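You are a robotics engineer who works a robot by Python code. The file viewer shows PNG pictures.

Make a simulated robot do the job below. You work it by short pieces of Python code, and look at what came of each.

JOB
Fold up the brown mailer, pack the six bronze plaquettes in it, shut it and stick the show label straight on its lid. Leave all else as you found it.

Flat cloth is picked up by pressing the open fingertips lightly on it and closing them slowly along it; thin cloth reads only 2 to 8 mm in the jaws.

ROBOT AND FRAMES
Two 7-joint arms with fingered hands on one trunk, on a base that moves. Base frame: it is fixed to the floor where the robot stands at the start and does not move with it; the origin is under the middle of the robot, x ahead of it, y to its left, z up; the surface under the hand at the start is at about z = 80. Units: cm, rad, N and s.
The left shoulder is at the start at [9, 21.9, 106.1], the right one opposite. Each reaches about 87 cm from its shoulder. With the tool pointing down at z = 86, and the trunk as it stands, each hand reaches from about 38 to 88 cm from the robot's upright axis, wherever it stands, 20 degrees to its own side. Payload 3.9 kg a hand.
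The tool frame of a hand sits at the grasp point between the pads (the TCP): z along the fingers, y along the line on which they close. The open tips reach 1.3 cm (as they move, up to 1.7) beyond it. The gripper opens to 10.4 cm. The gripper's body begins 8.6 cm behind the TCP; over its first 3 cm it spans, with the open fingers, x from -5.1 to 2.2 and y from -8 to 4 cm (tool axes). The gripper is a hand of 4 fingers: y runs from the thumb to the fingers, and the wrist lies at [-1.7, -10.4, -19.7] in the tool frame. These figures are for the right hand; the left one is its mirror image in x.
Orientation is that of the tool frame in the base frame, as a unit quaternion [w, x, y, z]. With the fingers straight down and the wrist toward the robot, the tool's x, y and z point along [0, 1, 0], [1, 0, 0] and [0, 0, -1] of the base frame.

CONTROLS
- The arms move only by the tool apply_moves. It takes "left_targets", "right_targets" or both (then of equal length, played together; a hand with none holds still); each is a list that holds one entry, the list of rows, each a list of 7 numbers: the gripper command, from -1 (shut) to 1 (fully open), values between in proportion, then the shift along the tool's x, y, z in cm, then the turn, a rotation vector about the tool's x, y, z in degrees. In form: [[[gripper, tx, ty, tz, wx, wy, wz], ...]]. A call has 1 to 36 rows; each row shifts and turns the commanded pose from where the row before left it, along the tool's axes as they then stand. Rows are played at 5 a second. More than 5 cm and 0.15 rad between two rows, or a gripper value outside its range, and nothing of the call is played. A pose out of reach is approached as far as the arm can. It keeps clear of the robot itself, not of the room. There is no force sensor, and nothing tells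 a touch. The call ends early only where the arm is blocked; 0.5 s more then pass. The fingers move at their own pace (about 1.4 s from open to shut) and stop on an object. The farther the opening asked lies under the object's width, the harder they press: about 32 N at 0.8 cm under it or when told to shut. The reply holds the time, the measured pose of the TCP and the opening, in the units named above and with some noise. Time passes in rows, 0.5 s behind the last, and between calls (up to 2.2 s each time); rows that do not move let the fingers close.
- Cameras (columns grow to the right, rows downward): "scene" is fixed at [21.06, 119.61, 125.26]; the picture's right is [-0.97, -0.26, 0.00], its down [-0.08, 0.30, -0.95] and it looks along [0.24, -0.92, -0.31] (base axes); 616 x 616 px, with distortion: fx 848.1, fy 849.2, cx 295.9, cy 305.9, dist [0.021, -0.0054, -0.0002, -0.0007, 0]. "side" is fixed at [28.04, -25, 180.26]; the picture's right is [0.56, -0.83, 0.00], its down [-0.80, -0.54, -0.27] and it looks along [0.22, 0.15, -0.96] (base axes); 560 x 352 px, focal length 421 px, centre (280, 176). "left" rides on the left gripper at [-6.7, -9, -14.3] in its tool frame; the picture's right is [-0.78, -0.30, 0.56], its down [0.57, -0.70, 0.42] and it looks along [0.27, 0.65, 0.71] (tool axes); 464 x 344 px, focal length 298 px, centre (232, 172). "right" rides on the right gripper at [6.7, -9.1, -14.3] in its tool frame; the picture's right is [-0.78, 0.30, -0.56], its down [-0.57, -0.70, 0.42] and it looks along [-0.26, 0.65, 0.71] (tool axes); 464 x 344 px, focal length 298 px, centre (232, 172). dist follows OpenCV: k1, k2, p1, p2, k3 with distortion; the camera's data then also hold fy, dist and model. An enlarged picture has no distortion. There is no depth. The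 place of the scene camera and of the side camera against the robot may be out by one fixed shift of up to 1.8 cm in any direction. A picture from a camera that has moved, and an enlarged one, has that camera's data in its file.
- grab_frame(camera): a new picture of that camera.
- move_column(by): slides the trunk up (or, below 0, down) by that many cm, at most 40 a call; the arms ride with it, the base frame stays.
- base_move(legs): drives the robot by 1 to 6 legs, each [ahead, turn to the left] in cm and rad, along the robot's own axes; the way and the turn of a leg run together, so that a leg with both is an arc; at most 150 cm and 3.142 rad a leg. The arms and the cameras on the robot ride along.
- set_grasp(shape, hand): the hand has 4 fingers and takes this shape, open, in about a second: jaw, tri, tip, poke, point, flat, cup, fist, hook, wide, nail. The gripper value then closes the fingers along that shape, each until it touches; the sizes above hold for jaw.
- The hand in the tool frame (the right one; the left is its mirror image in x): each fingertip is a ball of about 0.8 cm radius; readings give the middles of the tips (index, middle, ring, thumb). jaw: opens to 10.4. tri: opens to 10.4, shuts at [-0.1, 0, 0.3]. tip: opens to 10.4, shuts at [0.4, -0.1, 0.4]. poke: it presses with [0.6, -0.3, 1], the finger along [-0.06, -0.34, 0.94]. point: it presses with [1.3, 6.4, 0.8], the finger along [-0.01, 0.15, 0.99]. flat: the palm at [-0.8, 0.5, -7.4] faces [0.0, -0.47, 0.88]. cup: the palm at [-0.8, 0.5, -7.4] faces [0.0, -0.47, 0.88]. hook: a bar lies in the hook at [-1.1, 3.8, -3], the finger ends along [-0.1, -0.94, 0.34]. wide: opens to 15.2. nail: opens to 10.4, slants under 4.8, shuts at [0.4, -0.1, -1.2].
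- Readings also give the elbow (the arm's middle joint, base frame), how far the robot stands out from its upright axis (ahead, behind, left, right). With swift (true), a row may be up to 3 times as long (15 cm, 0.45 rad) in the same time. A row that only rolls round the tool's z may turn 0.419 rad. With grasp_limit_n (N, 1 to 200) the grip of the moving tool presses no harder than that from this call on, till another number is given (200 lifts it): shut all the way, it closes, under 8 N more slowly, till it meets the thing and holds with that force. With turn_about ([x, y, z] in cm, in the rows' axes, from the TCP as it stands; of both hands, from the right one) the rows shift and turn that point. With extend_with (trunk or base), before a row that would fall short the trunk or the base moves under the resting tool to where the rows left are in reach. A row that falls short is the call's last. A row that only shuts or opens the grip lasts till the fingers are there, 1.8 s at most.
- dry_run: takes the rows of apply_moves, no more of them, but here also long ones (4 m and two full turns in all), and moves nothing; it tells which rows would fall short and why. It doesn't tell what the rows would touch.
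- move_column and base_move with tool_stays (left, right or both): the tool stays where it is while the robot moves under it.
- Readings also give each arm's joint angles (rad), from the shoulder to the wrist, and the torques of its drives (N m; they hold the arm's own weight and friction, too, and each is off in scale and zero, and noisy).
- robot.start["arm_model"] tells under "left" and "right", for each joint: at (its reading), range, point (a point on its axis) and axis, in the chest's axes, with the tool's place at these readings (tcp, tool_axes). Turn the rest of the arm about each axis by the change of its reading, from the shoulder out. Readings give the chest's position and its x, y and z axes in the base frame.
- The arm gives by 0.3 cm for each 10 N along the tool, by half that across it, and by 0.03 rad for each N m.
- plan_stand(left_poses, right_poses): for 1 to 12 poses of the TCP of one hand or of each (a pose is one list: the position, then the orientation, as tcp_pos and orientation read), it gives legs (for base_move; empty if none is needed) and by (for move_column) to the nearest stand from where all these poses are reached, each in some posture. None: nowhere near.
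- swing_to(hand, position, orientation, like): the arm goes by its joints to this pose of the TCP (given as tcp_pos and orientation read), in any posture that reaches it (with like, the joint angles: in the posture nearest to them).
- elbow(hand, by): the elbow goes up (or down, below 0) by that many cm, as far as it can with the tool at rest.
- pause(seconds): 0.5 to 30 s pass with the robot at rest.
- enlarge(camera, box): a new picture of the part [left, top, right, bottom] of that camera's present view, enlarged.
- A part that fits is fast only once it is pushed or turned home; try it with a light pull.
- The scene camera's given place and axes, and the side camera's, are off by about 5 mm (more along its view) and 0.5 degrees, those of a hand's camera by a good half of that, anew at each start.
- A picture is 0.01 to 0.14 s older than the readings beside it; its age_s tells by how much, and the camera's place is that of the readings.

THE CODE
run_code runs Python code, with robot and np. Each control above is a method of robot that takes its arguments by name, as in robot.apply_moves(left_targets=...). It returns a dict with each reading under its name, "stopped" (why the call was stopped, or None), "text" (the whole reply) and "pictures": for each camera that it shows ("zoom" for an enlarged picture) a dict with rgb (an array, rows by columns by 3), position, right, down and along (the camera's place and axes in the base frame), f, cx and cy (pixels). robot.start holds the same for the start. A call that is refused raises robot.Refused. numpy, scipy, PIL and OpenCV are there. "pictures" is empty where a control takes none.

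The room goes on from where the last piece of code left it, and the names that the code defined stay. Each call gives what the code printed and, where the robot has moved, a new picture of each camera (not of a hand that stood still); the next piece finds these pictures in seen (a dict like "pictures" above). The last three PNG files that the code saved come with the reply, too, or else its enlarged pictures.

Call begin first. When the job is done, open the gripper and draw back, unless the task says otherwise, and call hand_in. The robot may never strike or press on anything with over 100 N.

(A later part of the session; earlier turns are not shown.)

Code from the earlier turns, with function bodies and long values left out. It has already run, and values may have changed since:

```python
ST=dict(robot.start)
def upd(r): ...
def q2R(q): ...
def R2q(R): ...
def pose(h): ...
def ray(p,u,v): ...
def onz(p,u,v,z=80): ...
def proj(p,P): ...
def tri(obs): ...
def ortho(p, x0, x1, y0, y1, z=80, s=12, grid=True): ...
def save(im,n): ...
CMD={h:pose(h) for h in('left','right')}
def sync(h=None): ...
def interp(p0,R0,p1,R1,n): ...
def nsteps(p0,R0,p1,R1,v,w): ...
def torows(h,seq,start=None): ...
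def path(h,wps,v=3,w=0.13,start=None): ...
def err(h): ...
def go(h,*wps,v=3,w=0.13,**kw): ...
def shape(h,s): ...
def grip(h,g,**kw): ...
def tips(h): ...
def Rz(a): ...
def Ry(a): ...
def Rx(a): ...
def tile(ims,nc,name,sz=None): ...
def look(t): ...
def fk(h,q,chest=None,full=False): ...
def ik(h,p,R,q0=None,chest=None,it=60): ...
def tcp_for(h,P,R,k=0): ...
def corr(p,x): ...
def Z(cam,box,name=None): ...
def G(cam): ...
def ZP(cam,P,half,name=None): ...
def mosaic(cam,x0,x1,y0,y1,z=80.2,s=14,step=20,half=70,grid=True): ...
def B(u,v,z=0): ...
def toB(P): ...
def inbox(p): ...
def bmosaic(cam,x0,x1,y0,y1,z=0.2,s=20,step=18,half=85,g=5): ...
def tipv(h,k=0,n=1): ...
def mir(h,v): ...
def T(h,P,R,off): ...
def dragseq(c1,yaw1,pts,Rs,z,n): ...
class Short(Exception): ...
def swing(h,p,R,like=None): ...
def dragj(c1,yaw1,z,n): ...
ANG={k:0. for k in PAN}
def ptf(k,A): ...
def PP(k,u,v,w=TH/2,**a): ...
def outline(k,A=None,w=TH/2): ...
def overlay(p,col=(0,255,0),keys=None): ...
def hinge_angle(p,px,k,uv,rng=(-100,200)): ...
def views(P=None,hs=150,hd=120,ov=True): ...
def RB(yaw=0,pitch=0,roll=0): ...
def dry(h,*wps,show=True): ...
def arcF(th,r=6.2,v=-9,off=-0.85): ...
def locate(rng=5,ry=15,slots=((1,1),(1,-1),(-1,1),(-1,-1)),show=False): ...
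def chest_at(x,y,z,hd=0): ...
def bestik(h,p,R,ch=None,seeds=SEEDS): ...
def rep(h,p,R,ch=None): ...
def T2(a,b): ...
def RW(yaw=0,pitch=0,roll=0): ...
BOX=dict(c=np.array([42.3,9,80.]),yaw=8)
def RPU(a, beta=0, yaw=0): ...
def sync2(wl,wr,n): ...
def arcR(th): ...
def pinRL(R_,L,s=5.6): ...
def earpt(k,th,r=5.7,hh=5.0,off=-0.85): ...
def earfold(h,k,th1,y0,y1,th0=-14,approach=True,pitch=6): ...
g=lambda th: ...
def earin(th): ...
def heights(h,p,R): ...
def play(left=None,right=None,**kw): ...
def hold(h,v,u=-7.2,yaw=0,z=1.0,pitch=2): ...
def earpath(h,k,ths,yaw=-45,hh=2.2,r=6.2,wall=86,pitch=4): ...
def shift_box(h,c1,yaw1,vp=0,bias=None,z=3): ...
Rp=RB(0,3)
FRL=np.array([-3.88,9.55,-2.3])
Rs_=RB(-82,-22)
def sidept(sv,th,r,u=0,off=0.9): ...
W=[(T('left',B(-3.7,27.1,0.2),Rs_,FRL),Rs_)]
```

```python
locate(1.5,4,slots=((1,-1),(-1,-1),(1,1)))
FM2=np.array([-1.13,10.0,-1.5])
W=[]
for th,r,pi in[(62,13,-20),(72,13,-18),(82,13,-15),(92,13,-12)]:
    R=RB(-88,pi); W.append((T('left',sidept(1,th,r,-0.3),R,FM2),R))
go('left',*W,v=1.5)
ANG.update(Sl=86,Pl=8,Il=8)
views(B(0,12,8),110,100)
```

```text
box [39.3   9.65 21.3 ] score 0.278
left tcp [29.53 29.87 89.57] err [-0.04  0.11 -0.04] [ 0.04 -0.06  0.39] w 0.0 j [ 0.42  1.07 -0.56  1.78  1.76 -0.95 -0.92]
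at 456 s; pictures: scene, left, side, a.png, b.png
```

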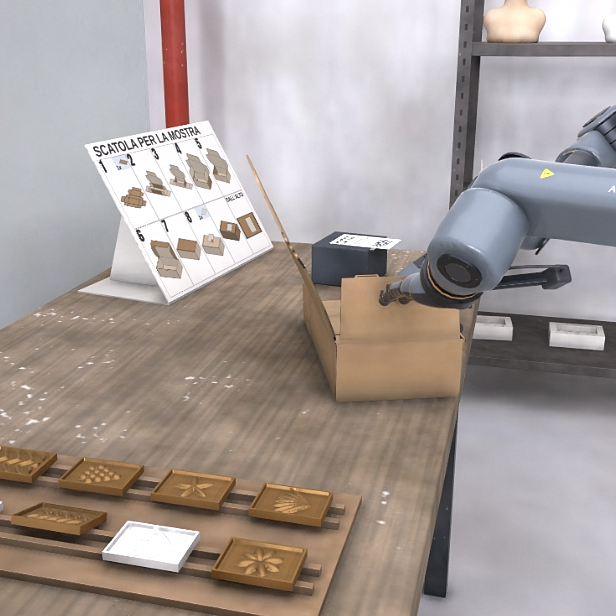

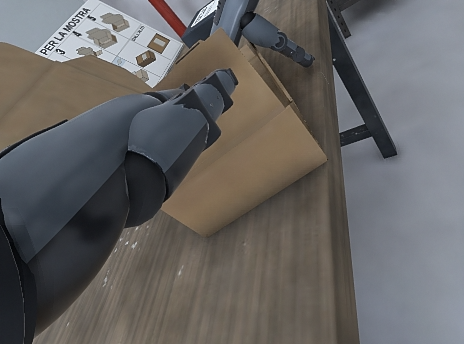

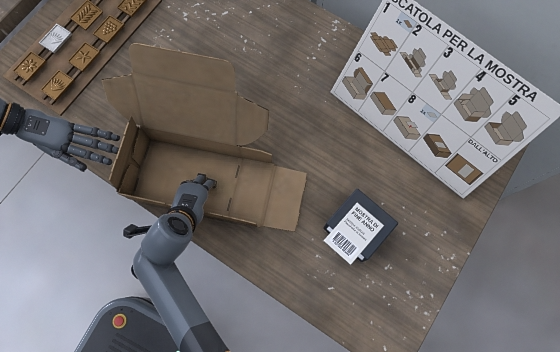

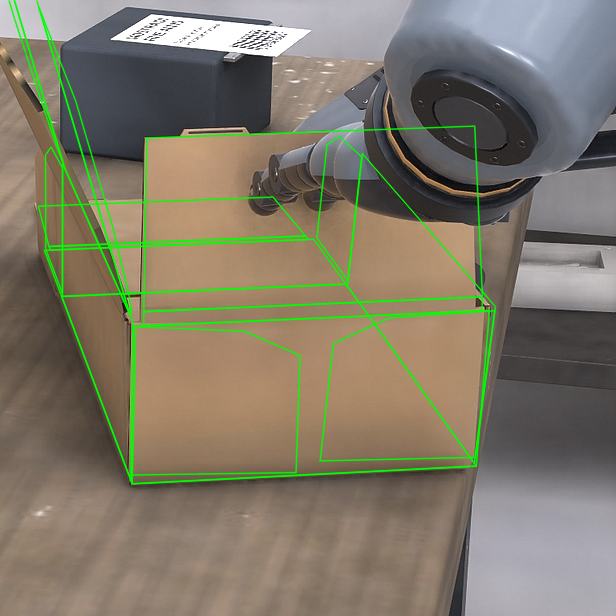

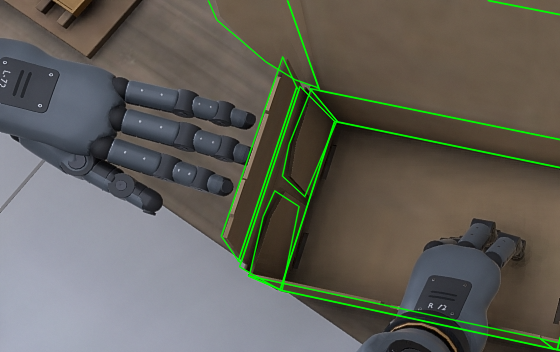

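```python
def innerpt(n,phi,d=4.8,u=-0.3,off=-0.85,S=90):
    sv=1 if n=='l' else -1
    return PP('I'+n,u,sv*(20.9+d),off,**{'S'+n:S,'P'+n:phi/2,'I'+n:phi/2})
W=[]
for phi in range(25,101,15):
    R=RB(-88,-12+(phi-16)/84*22); W.append((T('left',innerpt('l',phi),R,FM2),R))
go('left',*W,v=1.5)
ANG.update(Sl=89,Pl=50,Il=50)
p=ZP('side',B(0,10,6),70); save(overlay(p),'c.png')
go('left',*W[::-1][1:4],(T('left',B(-0.3,19,16),RB(-88,-5),FM2),RB(-88,-5)),(T('left',B(-0.3,24,18),RB(-88,-5),FM2),RB(-88,-5)),v=2)
ANG.update(Sl=60,Pl=25,Il=25)
locate(1.5,4,slots=((1,-1),(-1,-1),(1,1)))
views(B(0,12,8),110,100)
```

```text
left tcp [31.36 24.7  88.84] err [-0.08 -0.2   0.04] [-0.19 -0.45 -0.17] w 0.0 j [ 0.73  0.93 -0.89  1.77  1.36 -1.12 -0.48]
left tcp [25.4  40.43 95.59] err [ 0.02 -0.05 -0.04] [-0.09 -0.28 -0.06] w 0.0 j [ 0.34  1.35 -0.4   1.82  1.97 -1.09 -1.01]
box [39.25  9.6  21.5 ] score 0.279
at 461 s; pictures: scene, left, side, c.png, a.png, b.png
```

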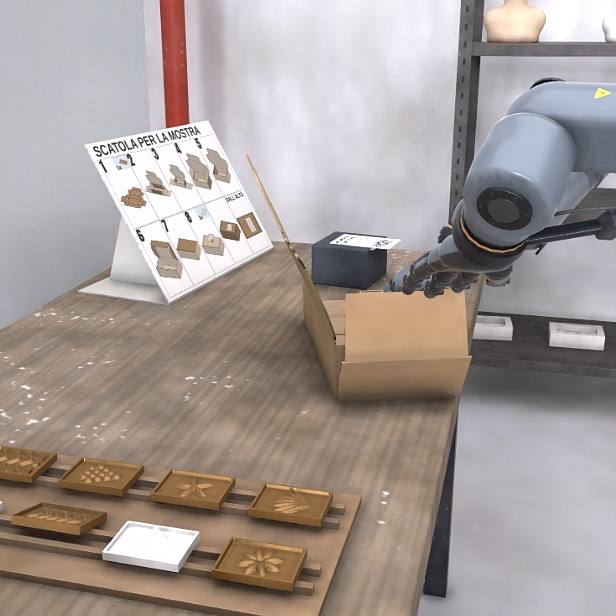

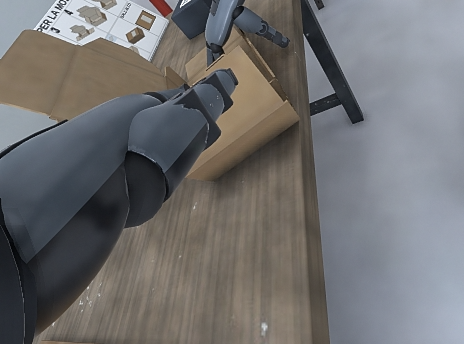

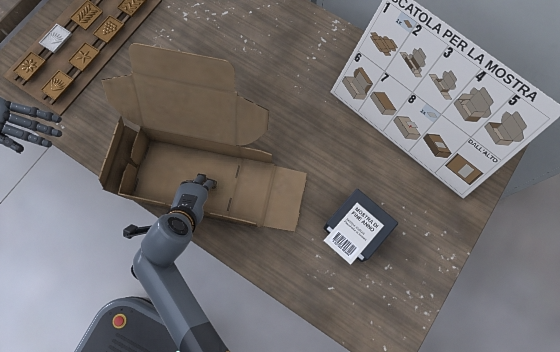

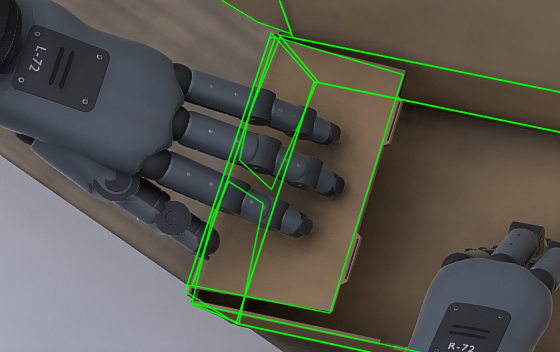

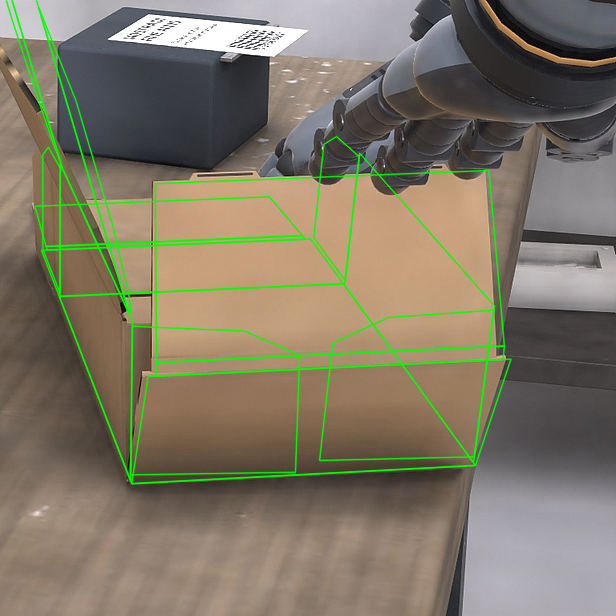

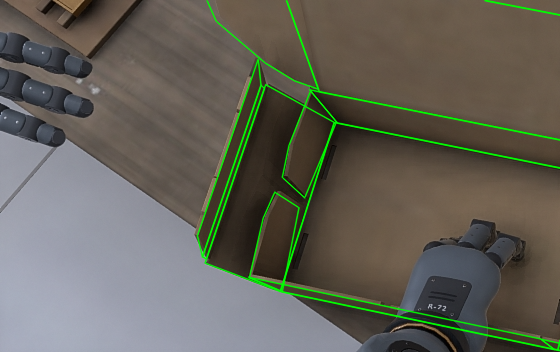

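```python
go('left',(CMD['left'][0]+[-1,3,3],None),v=2,quiet=True)
shape('left','jaw')
def jawpose(h,F,Th,u=None):
    # F, Th: (v,z) of finger and thumb tip centres in the box frame (v>0, mirrored for right)
    sg=1 if h=='left' else -1; u=-1.1 if u is None else u
    F=np.array(F,float);Th=np.array(Th,float); d=F-Th; L=np.linalg.norm(d)
    pitch=-np.degrees(np.arctan2(d[1],-d[0])); R=RB(-90*sg,pitch); m=(F+Th)/2
    return (B(u,sg*m[0],m[1])-R[:,2]*0.3,R,float(np.clip((L-1.65)/5.2-1,-1,1)))
def Fpt(phi,S=90,d=4.8): 
    P=toB(innerpt('l',phi,d,S=S)); return np.array([P[1],P[2]])
def back(F,L,a): return F+L*np.array([np.cos(np.radians(a)),-np.sin(np.radians(a))])
def rollA(h):
    W=[]
    for F in [Fpt(50,60)+[3,1.5],Fpt(50,60)+[0.6,0.2],Fpt(50,70),Fpt(50,80),Fpt(52,90)]: W.append(jawpose(h,F,back(F,8.4,26)))
    W+= [jawpose(h,Fpt(68),back(Fpt(68),8.2,26)),jawpose(h,Fpt(84),back(Fpt(84),7.6,27)),jawpose(h,Fpt(100),(13.35,5.6))]
    return W
def rollB(h): return [jawpose(h,Fpt(ph),(13.3,zt)) for ph,zt in[(112,5.2),(124,4.8),(136,4.3),(148,3.9),(160,3.6)]]
WA=rollA('left');WB=rollB('left')
for w in WA+WB: print(toB(w[0]),round(w[2],2))
dry('left',*WA,*WB)
go('left',(WA[0][0]+[0,0,3],WA[0][1],WA[0][2]),WA[0],v=2.5,quiet=True)
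go('left',*WA[1:],v=1.2)
print(toB(tips('left')))
go('left',*WB[:3],v=0.6,w=0.08)
print(toB(tips('left')))
ANG.update(Sl=90,Pl=68,Il=68)
views(B(0,10,5),100,80)
```

```text
[-1.1  22.57 12.36] 0.3
[-1.1  20.17 11.06] 0.3
[-1.1  17.39 11.24] 0.3
[-1.1  15.17 11.23] 0.3
[-1.1  12.85 10.73] 0.3
[-1.1  11.77  9.71] 0.26
[-1.1  10.82  8.49] 0.14
[-1.1  10.3   7.34] 0.03
[-1.1  10.27  6.61] -0.04
[-1.1  10.38  5.9 ] -0.12
[-1.1  10.59  5.17] -0.23
[-1.1  10.89  4.55] -0.36
[-1.1  11.27  4.06] -0.52
every row is in reach
left fingertips at the last pose, as now bent (base frame): [[35.1, 13.7, 84.3], [37.3, 14.5, 84.1], [39.5, 15.4, 84.4], [31.8, 25.2, 83.4]]
left tcp [34.24 18.83 87.44] err [-0.21  0.05  0.1 ] [-0.17 -0.11  0.12] w 4.85 j [ 0.53  0.8  -0.67  1.59  1.84 -0.82 -1.08]
[[-2.23  7.37  8.52]
 [-0.2   7.22  8.45]
 [ 2.03  7.18  8.88]
 [-1.26 13.28  5.8 ]]
left tcp [34.35 19.08 85.38] err [0.   0.03 0.21] [-0.13  0.1  -0.18] w 3.91 j [ 0.66  0.82 -0.85  1.6   1.62 -0.82 -0.83]
[[-1.98  7.87  5.47]
 [-0.04  7.83  5.74]
 [ 2.05  8.17  5.83]
 [-1.05 13.1   4.57]]
at 471 s; pictures: scene, left, side, a.png, b.png
```

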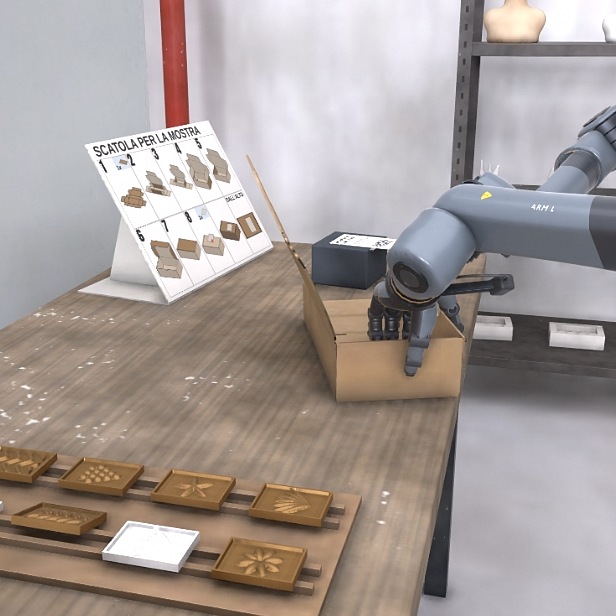

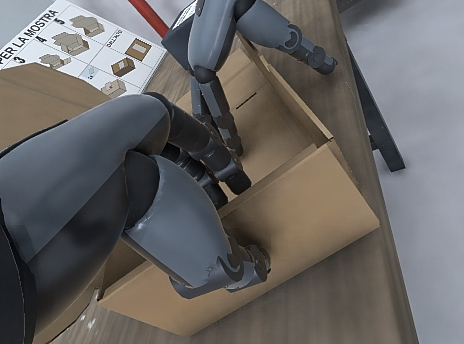

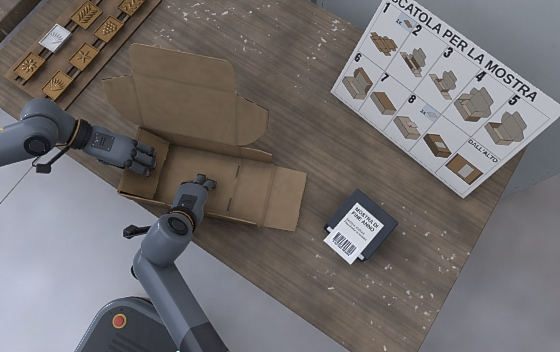

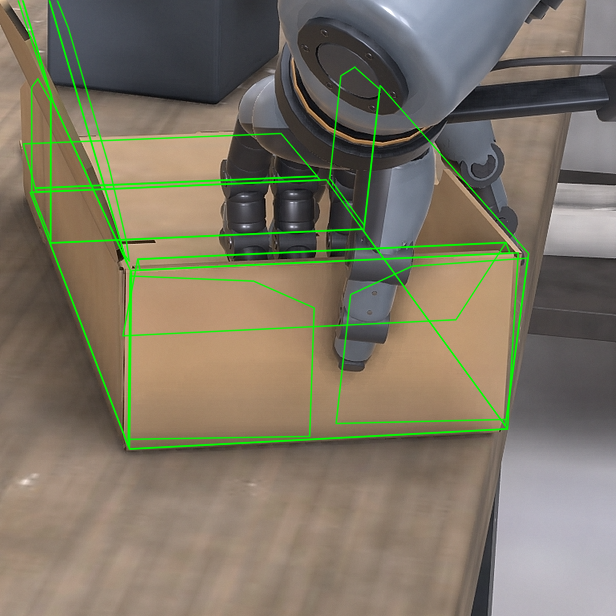

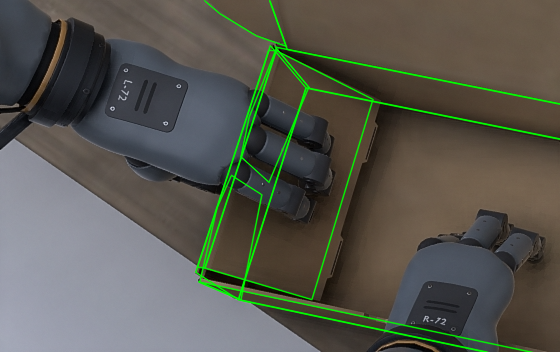

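```python
go('left',*WB[3:],v=0.5,w=0.08)
print(toB(tips('left')))
Z1=ZP('side',B(0,10,2),55,'c.png')
Rq=RB(-90,1)
go('left',(B(-1.1,11.7,3.6),Rq,-0.72),(B(-1.1,12.0,3.4),Rq,-1),(None,None,-1),(None,None,-1),(None,None,-1),v=0.15)
print(toB(tips('left')))
ANG.update(Sl=90,Pl=90,Il=90)
views(B(0,10,3),100,55,ov=False)
```

```text
left tcp [34.05 19.79 84.14] err [-0.05  0.11  0.08] [-0.04  0.03 -0.05] w 2.89 j [ 0.71  0.81 -0.93  1.59  1.51 -0.86 -0.71]
[[-1.93  9.48  4.02]
 [-0.02  9.36  4.09]
 [ 2.09  9.07  4.29]
 [-1.14 13.1   3.94]]
left tcp [33.86 19.91 84.25] err [ 0.03 -0.45  0.85] [-0.64 -0.66  0.06] w 1.93 j [ 0.75  0.81 -0.97  1.6   1.44 -0.9  -0.63]
[[-2.    9.78  3.94]
 [-0.12  9.81  3.96]
 [ 1.86  9.91  4.23]
 [-1.25 13.12  3.98]]
at 475 s; pictures: scene, left, side, c.png, a.png, b.png
```

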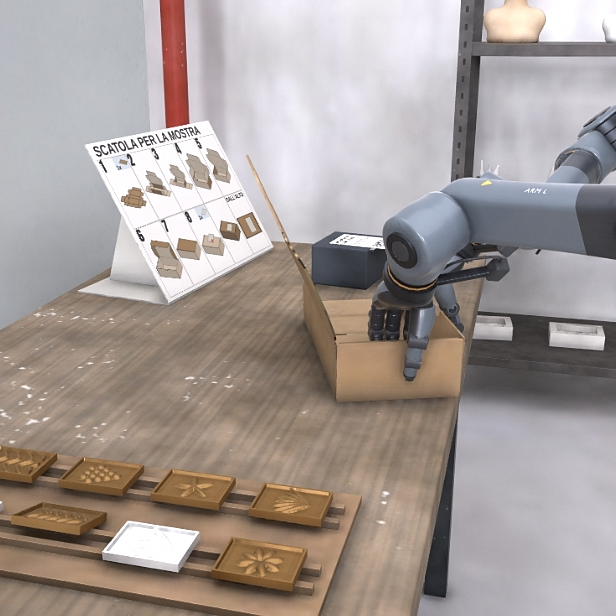

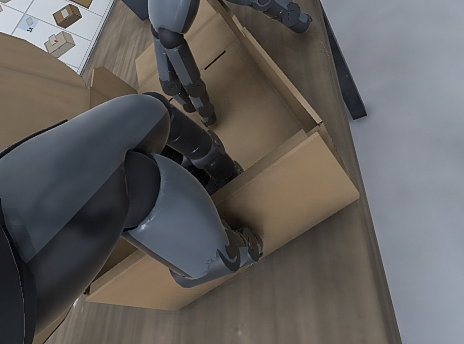

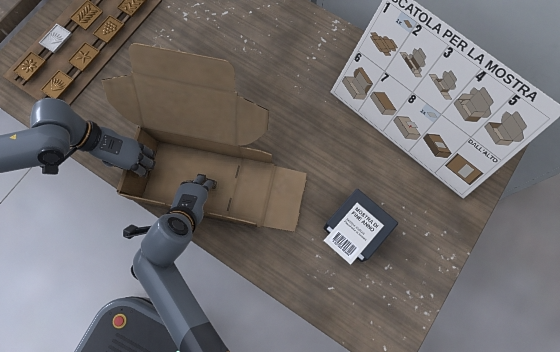

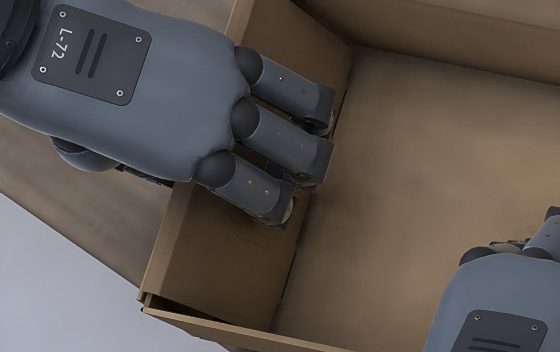

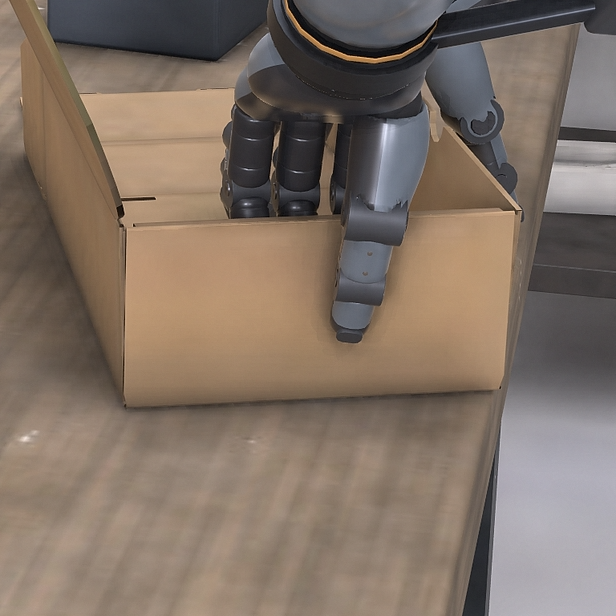

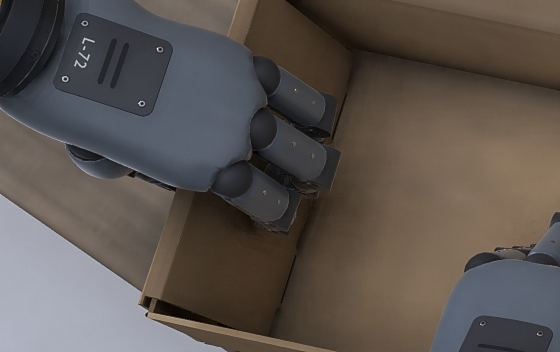

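```python
for dz in(0.5,0.4,0.3):
    go('left',(CMD['left'][0]+[0,0,dz],None,-1),(None,None,-1),(None,None,-1),v=0.3)
    print(toB(tips('left'))[:,1:].T, toB(pose('right')[0]))
    if ST['left_width']<1.1: break
views(B(0,10,3),100,55,ov=False)
```

```text
left tcp [33.87 19.89 84.28] err [ 0.04 -0.47  0.38] [-0.66 -0.55 -0.05] w 1.84 j [ 0.75  0.81 -0.97  1.6   1.44 -0.91 -0.62]
[[ 9.76  9.79  9.88 13.1 ]
 [ 3.97  3.99  4.25  4.01]] [-6.64 -3.86  1.63]
left tcp [33.87 20.05 84.34] err [ 0.04 -0.31  0.04] [-0.37 -0.26  0.06] w 1.76 j [ 0.75  0.81 -0.97  1.61  1.44 -0.91 -0.62]
[[ 9.91  9.93 10.12 13.11]
 [ 4.02  3.95  4.39  4.1 ]] [-6.79 -3.58  1.69]
left tcp [33.81 20.49 84.53] err [-0.02  0.13 -0.07] [0.04 0.05 0.18] w 0.91 j [ 0.76  0.82 -0.97  1.61  1.43 -0.92 -0.61]
[[11.05 11.   11.02 13.02]
 [ 4.24  4.32  4.61  4.47]] [-6.81 -3.62  1.71]
at 480 s; pictures: scene, left, side, a.png, b.png
```

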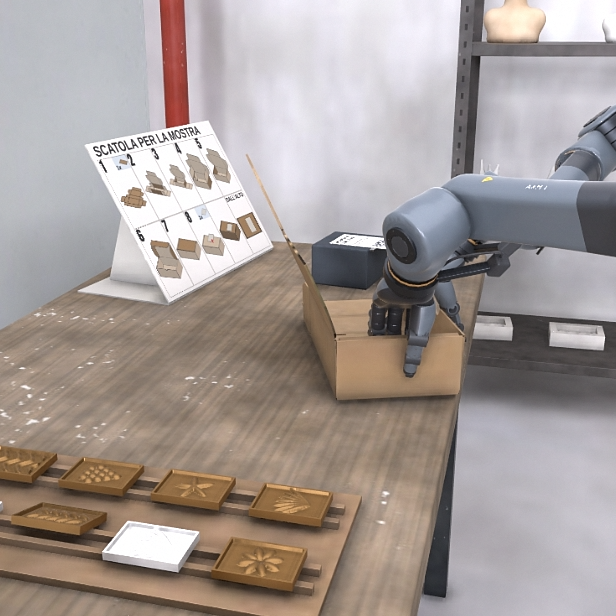

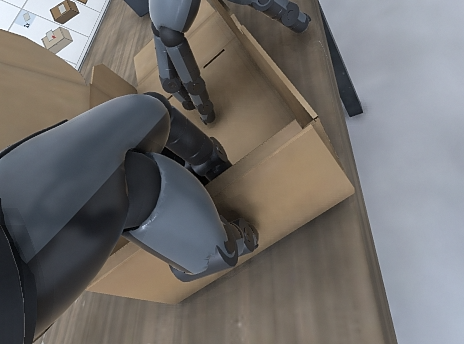

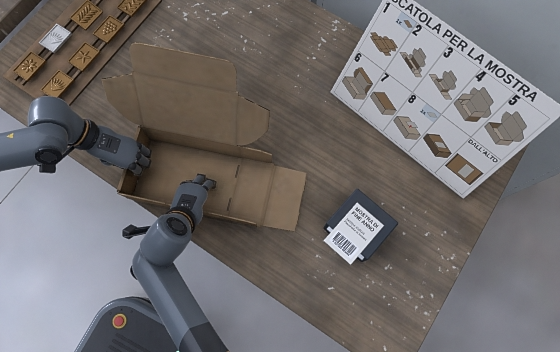

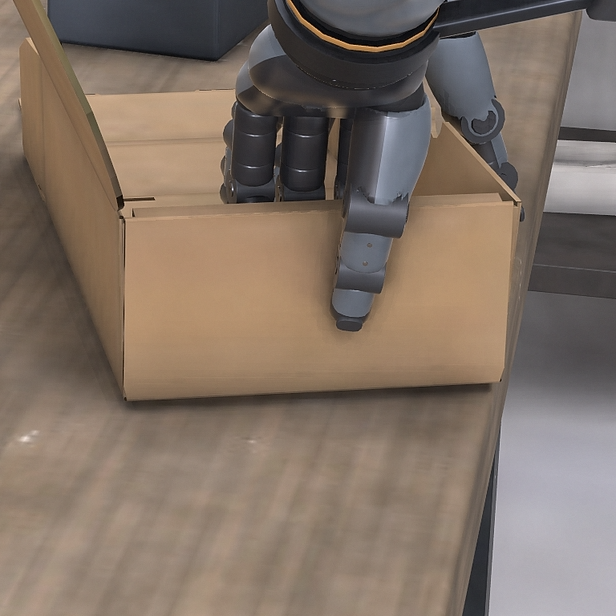

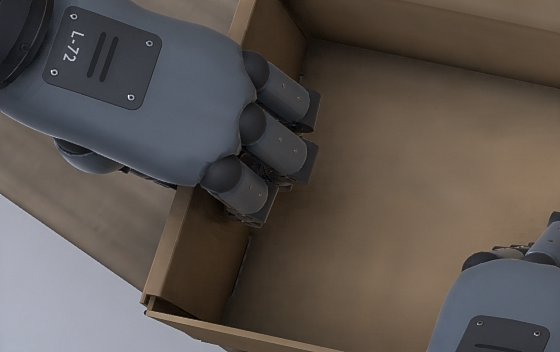

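```python
go('left',(CMD['left'][0]+[0,0,-0.7],None,-1),(None,None,-1),v=0.25)
grip('left',-0.3)
go('left',(CMD['left'][0]+[0,0,8],None),(CMD['left'][0]+[-6,14,16],RB(-70,0)),v=2.5)
locate(1.5,4,slots=((1,-1),(-1,-1)))
views(B(0,10,3),100,55,ov=False)
```

```text
left tcp [33.89 20.34 84.26] err [ 0.06 -0.02  0.36] [-0.05 -0.08  0.06] w 0.88 j [ 0.75  0.81 -0.97  1.6   1.43 -0.92 -0.62]
left tcp [33.75 20.53 83.95] err [-0.08  0.17  0.05] [ 0.06 -0.06  0.06] w 3.66 j [ 0.75  0.81 -0.97  1.6   1.43 -0.92 -0.62]
left tcp [27.72 34.5  99.88] err [-0.11  0.14 -0.02] [-0.03 -0.25 -0.03] w 3.66 j [ 0.57  1.47 -0.64  2.08  1.67 -0.88 -0.31]
box [39.4   9.65 21.4 ] score 0.419
at 486 s; pictures: scene, left, side, a.png, b.png
```

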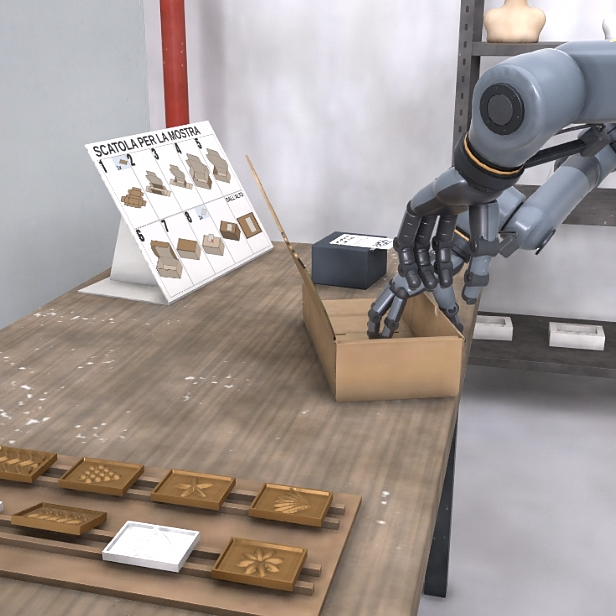

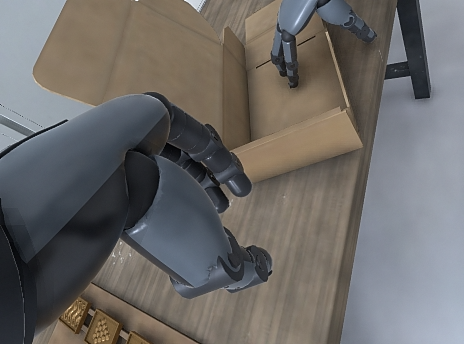

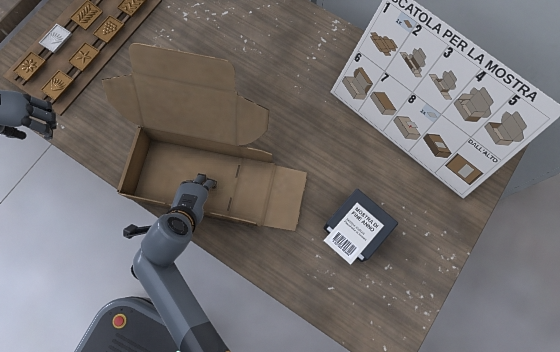

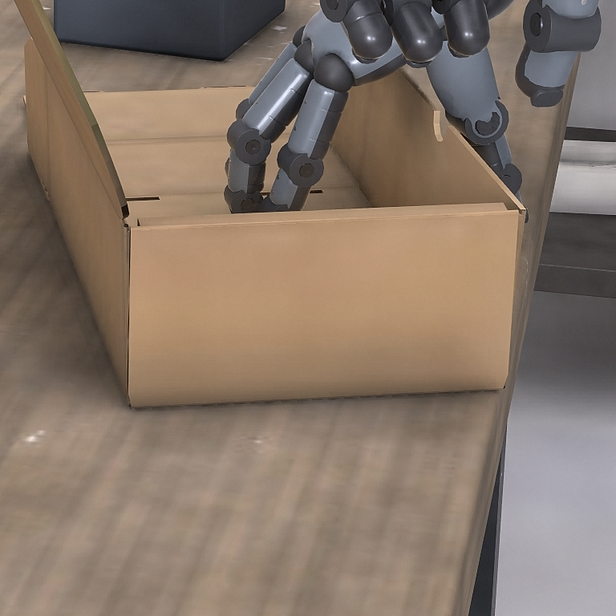

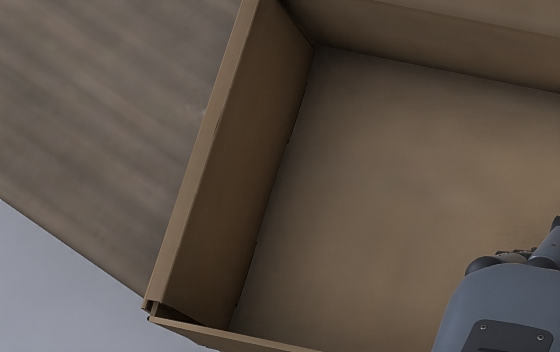

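```python
ANG.update(Sl=90,Pl=90,Il=90,eFl=90,eRl=90,F=87,lid=-22)
shift_box('right',(39.3,10),-22.5,vp=0)
go('right',(CMD['right'][0]+[0,0,9],None),(np.array([27,-14,100]),RW(25,0)),v=2.5)
grip('left',1,quiet=True)
locate(2.5,8,slots=((1,-1),(-1,-1)))
views(B(0,-5,5),150,120)
```

```text
right tcp [31.78 13.06 83.13] err [-0.04 -0.04  0.08] [ 0.33 -0.25  0.07] w 0.02 j [ 0.68  0.27 -1.16  1.54  0.11 -1.58  1.67]
right tcp [ 27.11 -14.03 100.19] err [ 0.11 -0.03  0.19] [ 0.25 -0.03  0.16] w 9.48 j [-0.02  1.36 -0.22  2.48  0.85 -1.07  0.7 ]
box [ 38.95  10.3  -20.9 ] score 0.415
at 515 s; pictures: scene, right, left, side, a.png, b.png
```

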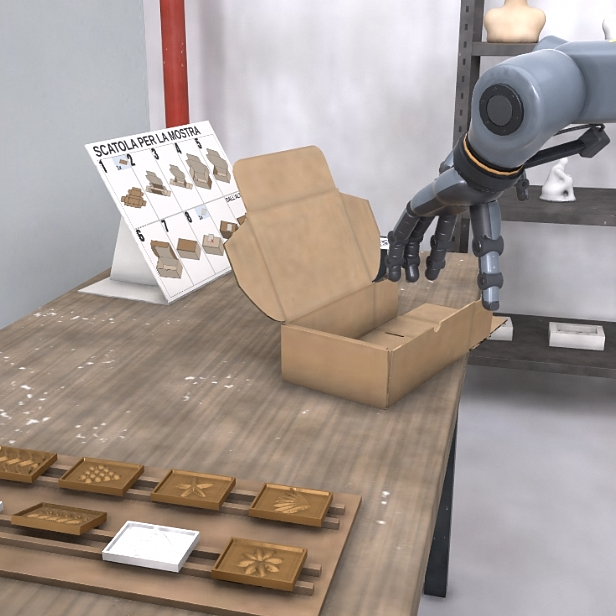

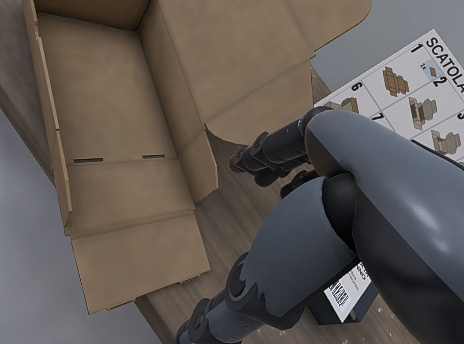

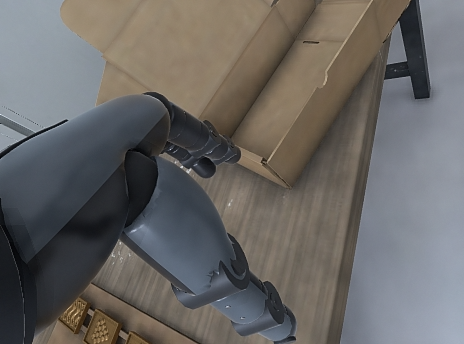

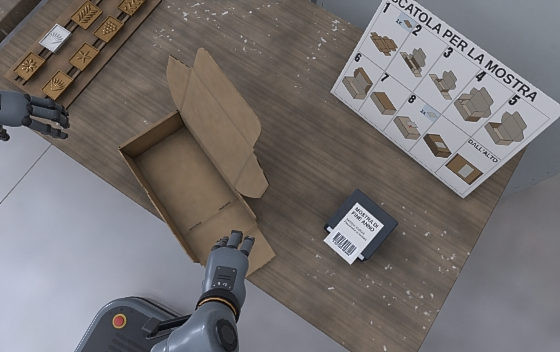

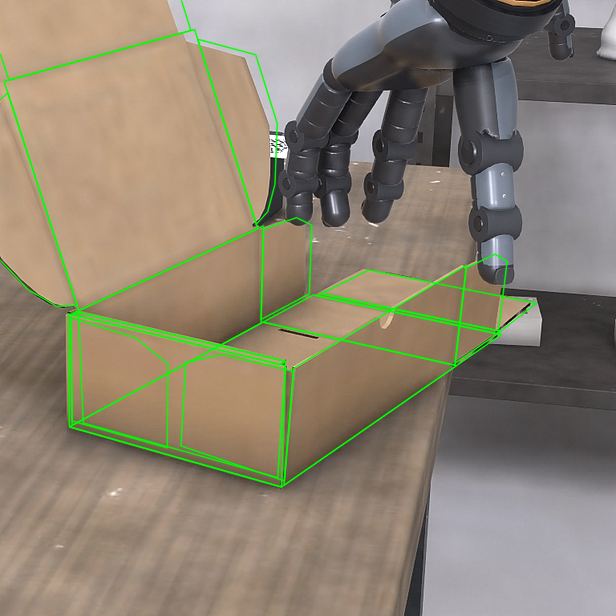

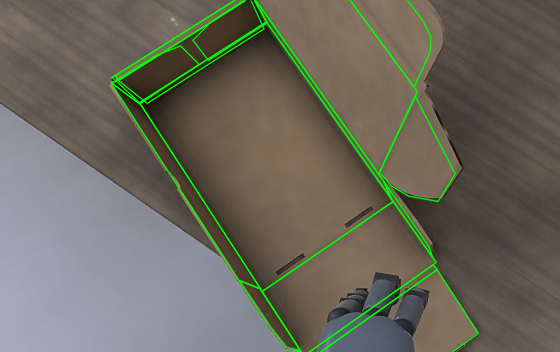

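```python
upd(robot.base_move(legs=[[-2,0],[0,-0.17]])); sync(); print(ST['robot x, y, heading'],pose('left')[0],pose('right')[0])
shape('right','point')
Rp=RB(0,3)
go('left',(B(-8,5,15),Rp),v=3,quiet=True)
hold('left',3,u=-7.3,pitch=3)
locate(1.5,4,slots=((1,-1),(-1,-1)))
ANG['R']=89
W=earpath('right','eRr',[-16,0,12,24,36,48,60,72,84,96,108,120,130])
for w in(W[0],W[-1],*earpath('right','eFr',[-14,130],yaw=-70)): print(rep('right',*w))
sd=Rz(BOX['yaw'])@np.array([0,-1.,0])
go('right',(W[0][0]+sd*4+[0,0,12],W[0][1]),(W[0][0]+sd*1+[0,0,4],W[0][1]),W[0],v=2.5)
views(B(4,-12,5),100,80)
```

```text
[-23.67, 3.45, -0.052] [30.17 24.96 99.78] [ 21.15 -22.58 100.17]
left tcp [33.28 15.7  81.61] err [ 0.08 -0.01  0.61] [-0.33 -1.04 -0.04] w 9.4 j [ 0.51  0.9  -1.02  1.81  0.46 -0.88  0.84]
box [ 39.    10.25 -20.6 ] score 0.409
r q=[ 0.5   0.57 -0.68  1.54  0.63 -1.02  0.24] e=0.0,0 m=0.97
r q=[ 0.58  0.54 -0.95  1.67  0.47 -1.06  0.61] e=0.0,0 m=0.85
r q=[ 0.22  0.84 -0.82  2.13  0.65 -1.    0.1 ] e=0.0,0 m=0.39
r q=[ 0.53  0.59 -0.88  1.74  0.75 -1.03  0.06] e=0.0,0 m=0.77
right tcp [ 37.67 -14.04  82.51] err [ 0.01 -0.09 -0.12] [ 0.04 -0.01 -0.06] w 0.0 j [ 0.6   0.7  -0.86  1.55  0.71 -0.93  0.37]
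at 535 s; pictures: scene, right, left, side, a.png, b.png
```

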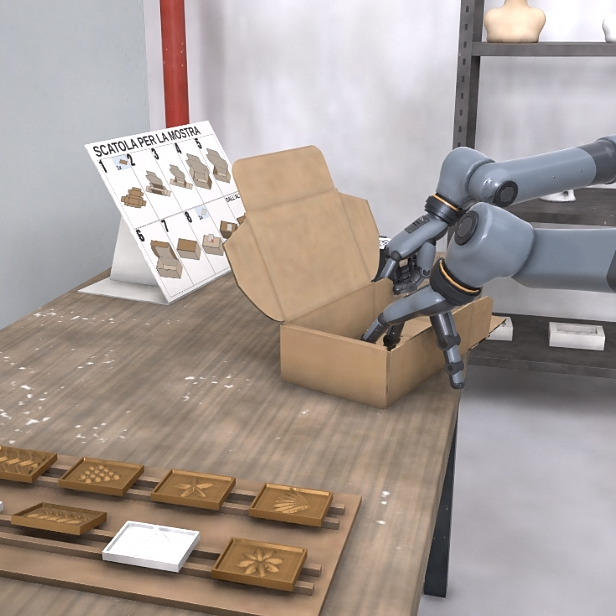

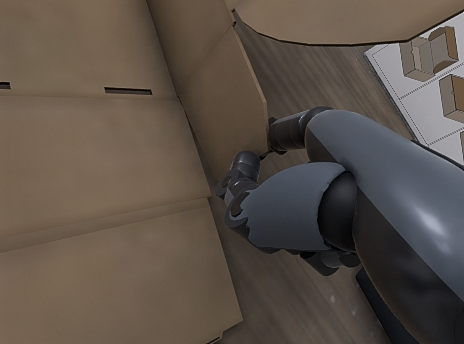

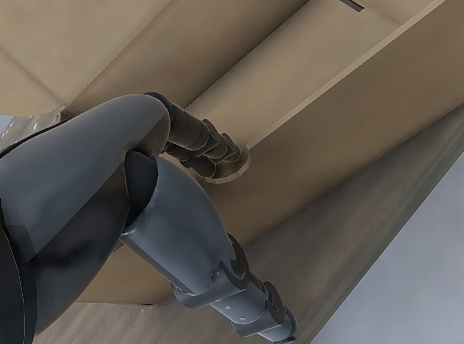

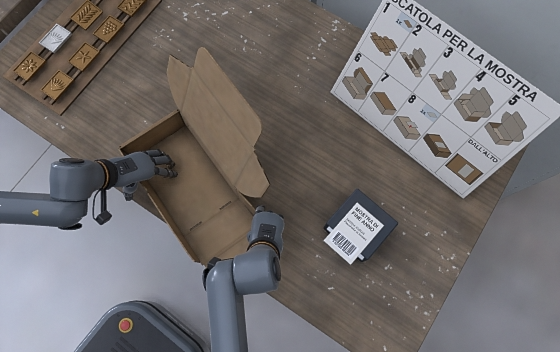

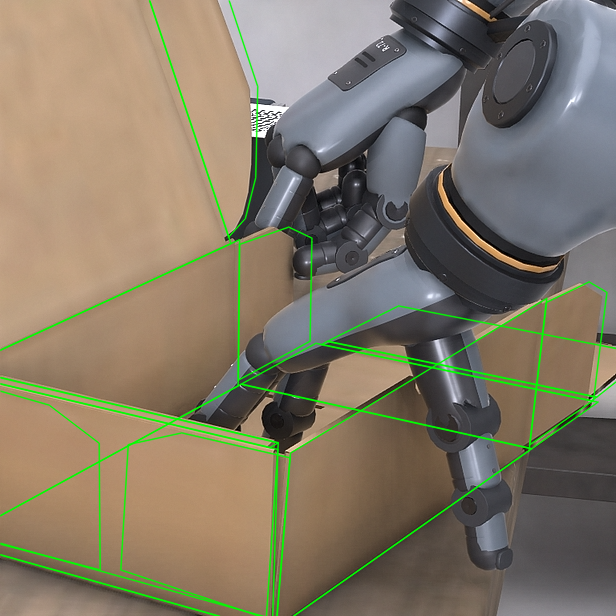

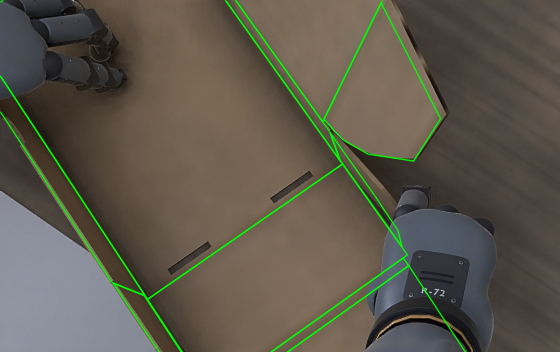

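```python
go('right',*W[1:7],v=1.4)
assert np.linalg.norm(err('right')[0])<0.35
go('right',*earpath('right','eRr',[72,84,96,108,120,131],wall=88),v=1.4)
go('right',*earpath('right','eRr',[110,90,70],wall=88),v=1.4,quiet=True)
go('right',(CMD['right'][0]+sd*5+[0,0,1],None),(CMD['right'][0]+sd*8+[-3,0,10],None),v=2.5,quiet=True)
locate(1.5,4,slots=((1,-1),(-1,-1))); ANG['eRr']=86
views(B(0,-12,5),100,80)
```

```text
right tcp [31.24 -9.46 83.05] err [ 0.01  0.22 -0.11] [-0.    0.14 -0.22] w 0.0 j [ 0.48  0.73 -0.9   1.81  0.53 -1.02  0.56]
right tcp [33.21 -2.59 82.79] err [-0.09  0.1  -0.22] [-0.09  0.21 -0.06] w 9.6 j [ 0.58  0.53 -0.96  1.66  0.46 -1.06  0.62]
box [ 39.35   9.95 -22.7 ] score 0.231
at 549 s; pictures: scene, right, side, a.png, b.png
```

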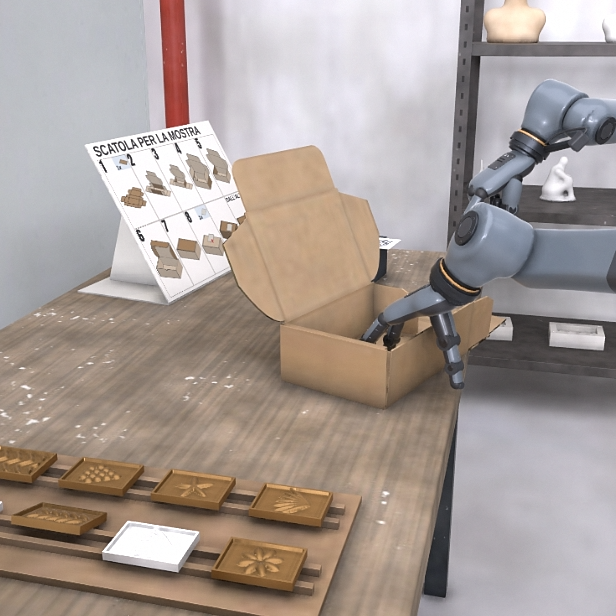

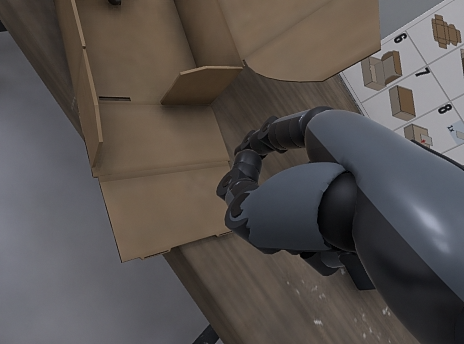

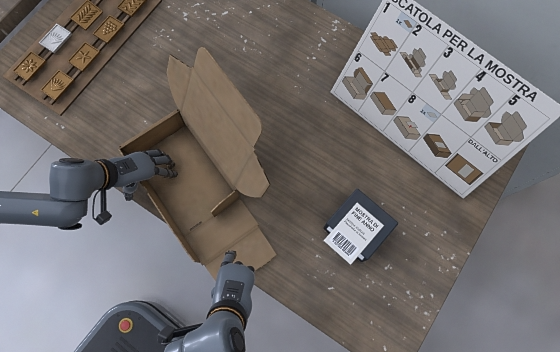

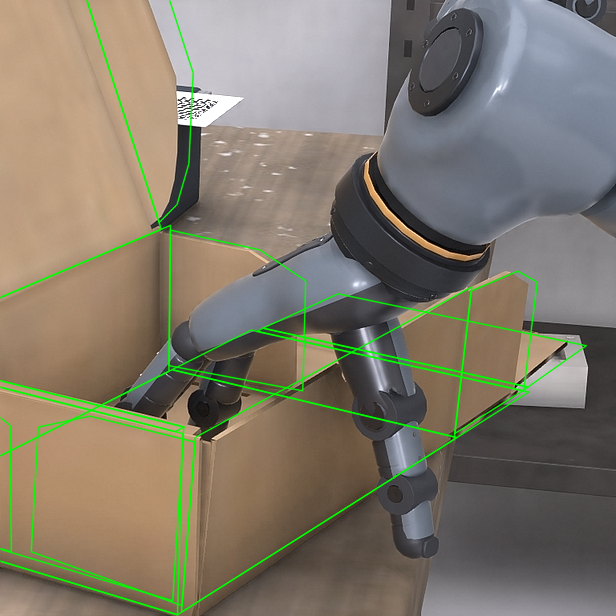

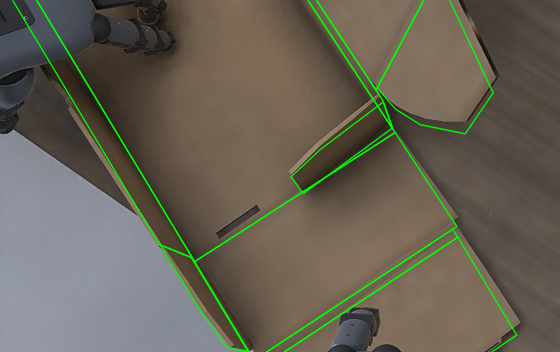

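```python
BOX.update(c=np.array([39.0,10.25,80.]),yaw=-20.6)
W=earpath('right','eFr',[-14,0,12,24,36,48,60,72,84,96,108,120,130],yaw=-70,wall=86)
go('right',(W[0][0]+sd*3+[0,0,10],W[0][1]),(W[0][0]+sd+[0,0,4],W[0][1]),W[0],v=2.5)
go('right',*W[1:7],v=1.4)
assert np.linalg.norm(err('right')[0])<0.35
go('right',*W[7:],v=1.4)
go('right',*earpath('right','eFr',[110,90,70],yaw=-70,wall=88),v=1.4,quiet=True)
go('right',(CMD['right'][0]+sd*5+[0,0,1],None),(CMD['right'][0]+sd*16+[0,0,12],None),v=2.5)
ANG['eFr']=86
shape('right','flat')
views(B(0,-12,5),100,80)
print(B(-7.35,-28.55),B(-3.7,-27.2),ST['right_fingertips'])
```

```text
right tcp [19.49 -8.41 82.69] err [-0.17 -0.06  0.04] [0.01 0.11 0.1 ] w 0.01 j [ 0.3   0.93 -0.92  2.14  0.67 -0.94  0.19]
right tcp [27.18 -9.33 83.2 ] err [ 0.03 -0.11  0.04] [-0.2   0.19  0.21] w 9.58 j [ 0.48  0.85 -0.9   1.91  0.86 -0.93  0.06]
right tcp [30.14 -2.5  83.16] err [-0.01  0.17 -0.03] [-0.1   0.15 -0.04] w 0.0 j [ 0.6   0.65 -0.97  1.75  0.79 -0.98  0.13]
right tcp [ 22.42 -23.64  94.94] err [-0.07 -0.05 -0.07] [0.12 0.07 0.1 ] w 9.61 j [ 0.29  1.45 -0.52  2.22  1.43 -0.87 -0.16]
[ 22.07 -13.89  80.  ] [ 25.97 -13.91  80.  ] [[1.65, 9.52, -2.35], [-1.1, 9.65, -1.12], [-3.76, 8.88, -1.51], [4.25, 5.45, -4.53]]
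at 565 s; pictures: scene, right, side, a.png, b.png
```

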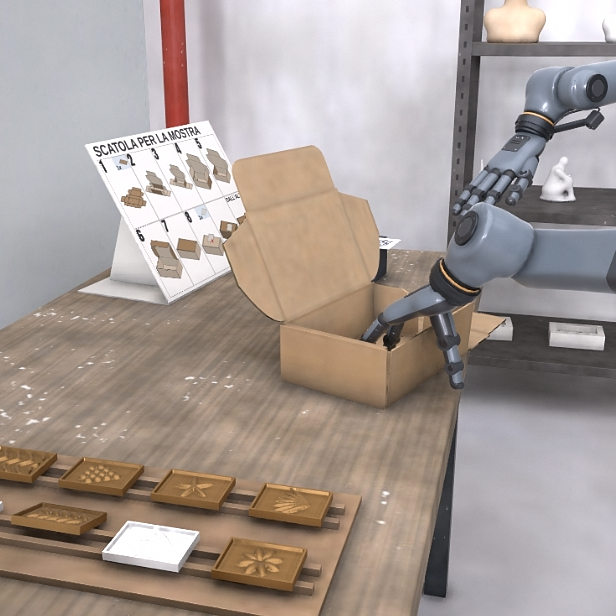

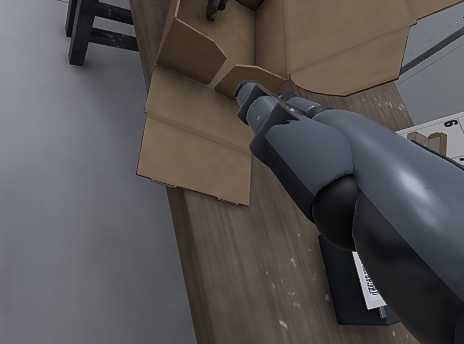

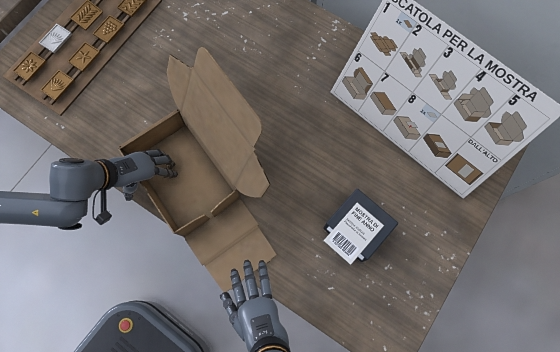

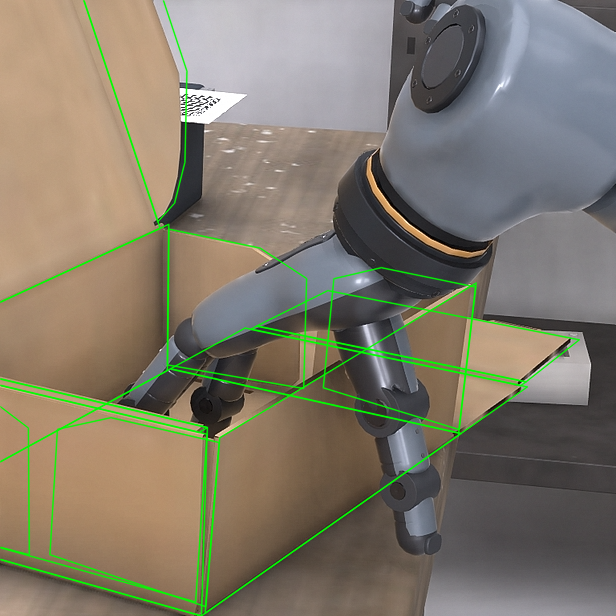

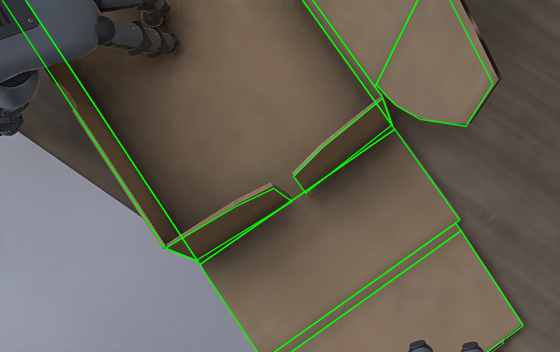

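```python
Rs_=RB(82,-22)
W=[(T('right',B(-5,-33,8),RB(80,-12),FRL),RB(80,-12)),(T('right',B(-4.3,-32,-1.9),Rs_,FRL),Rs_),(T('right',B(-3.9,-27.2,-1.9),Rs_,FRL),Rs_)]
r=dry('right',*W); assert 'every row' in r['text']
go('right',*W[:2],v=2.5); go('right',W[2],v=1.2)
print(toB(tips('right')))
W=[(T('right',B(-3.9,-27.1,0.2),Rs_,FRL),Rs_)]
for th,r,u,pi in[(12,14.3,-3,-22),(20,13.8,-1,-22),(28,13.4,1,-22),(36,13.2,2,-22),(44,13,2.5,-22)]:
    R=RB(82+th/52*6,pi); W.append((T('right',sidept(-1,th,r,u),R,FRL),R))
for th,r,pi in[(58,13,-20),(70,13,-18),(82,13,-15),(92,13,-12)]:
    R=RB(88,pi); W.append((T('right',sidept(-1,th,r,-0.3),R,FM2),R))
go('right',*W,v=1.5)
ANG.update(Sr=86,Pr=8,Ir=8)
views(B(0,-8,8),120,100)
```

```text
every row is in reach
right fingertips at the last pose, as now bent (base frame): [[20.9, -11.3, 78.1], [23.8, -11.5, 78.0], [25.8, -13.7, 78.1], [16.6, -14.0, 78.8]]
right tcp [ 16.59 -23.43  72.36] err [ 0.11 -0.08 -0.03] [0.02 0.   0.05] w 0.0 j [-0.09  0.95 -0.43  1.65  2.03 -0.74 -1.56]
right tcp [ 18.61 -18.95  72.43] err [0.06 0.05 0.04] [-0.08  0.07 -0.18] w 0.0 j [-0.    0.92 -0.55  1.68  1.94 -0.64 -1.44]
[[ -9.31 -26.4   -1.84]
 [ -6.47 -25.63  -1.86]
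 [ -3.83 -27.08  -1.81]
 [-12.4  -30.5   -1.15]]
right tcp [29.35 -9.94 89.54] err [-0.17  0.04 -0.07] [ 0.25 -0.21 -0.14] w 0.0 j [ 0.54  1.   -0.78  1.89  1.52 -0.76 -0.59]
at 578 s; pictures: scene, right, side, a.png, b.png
```

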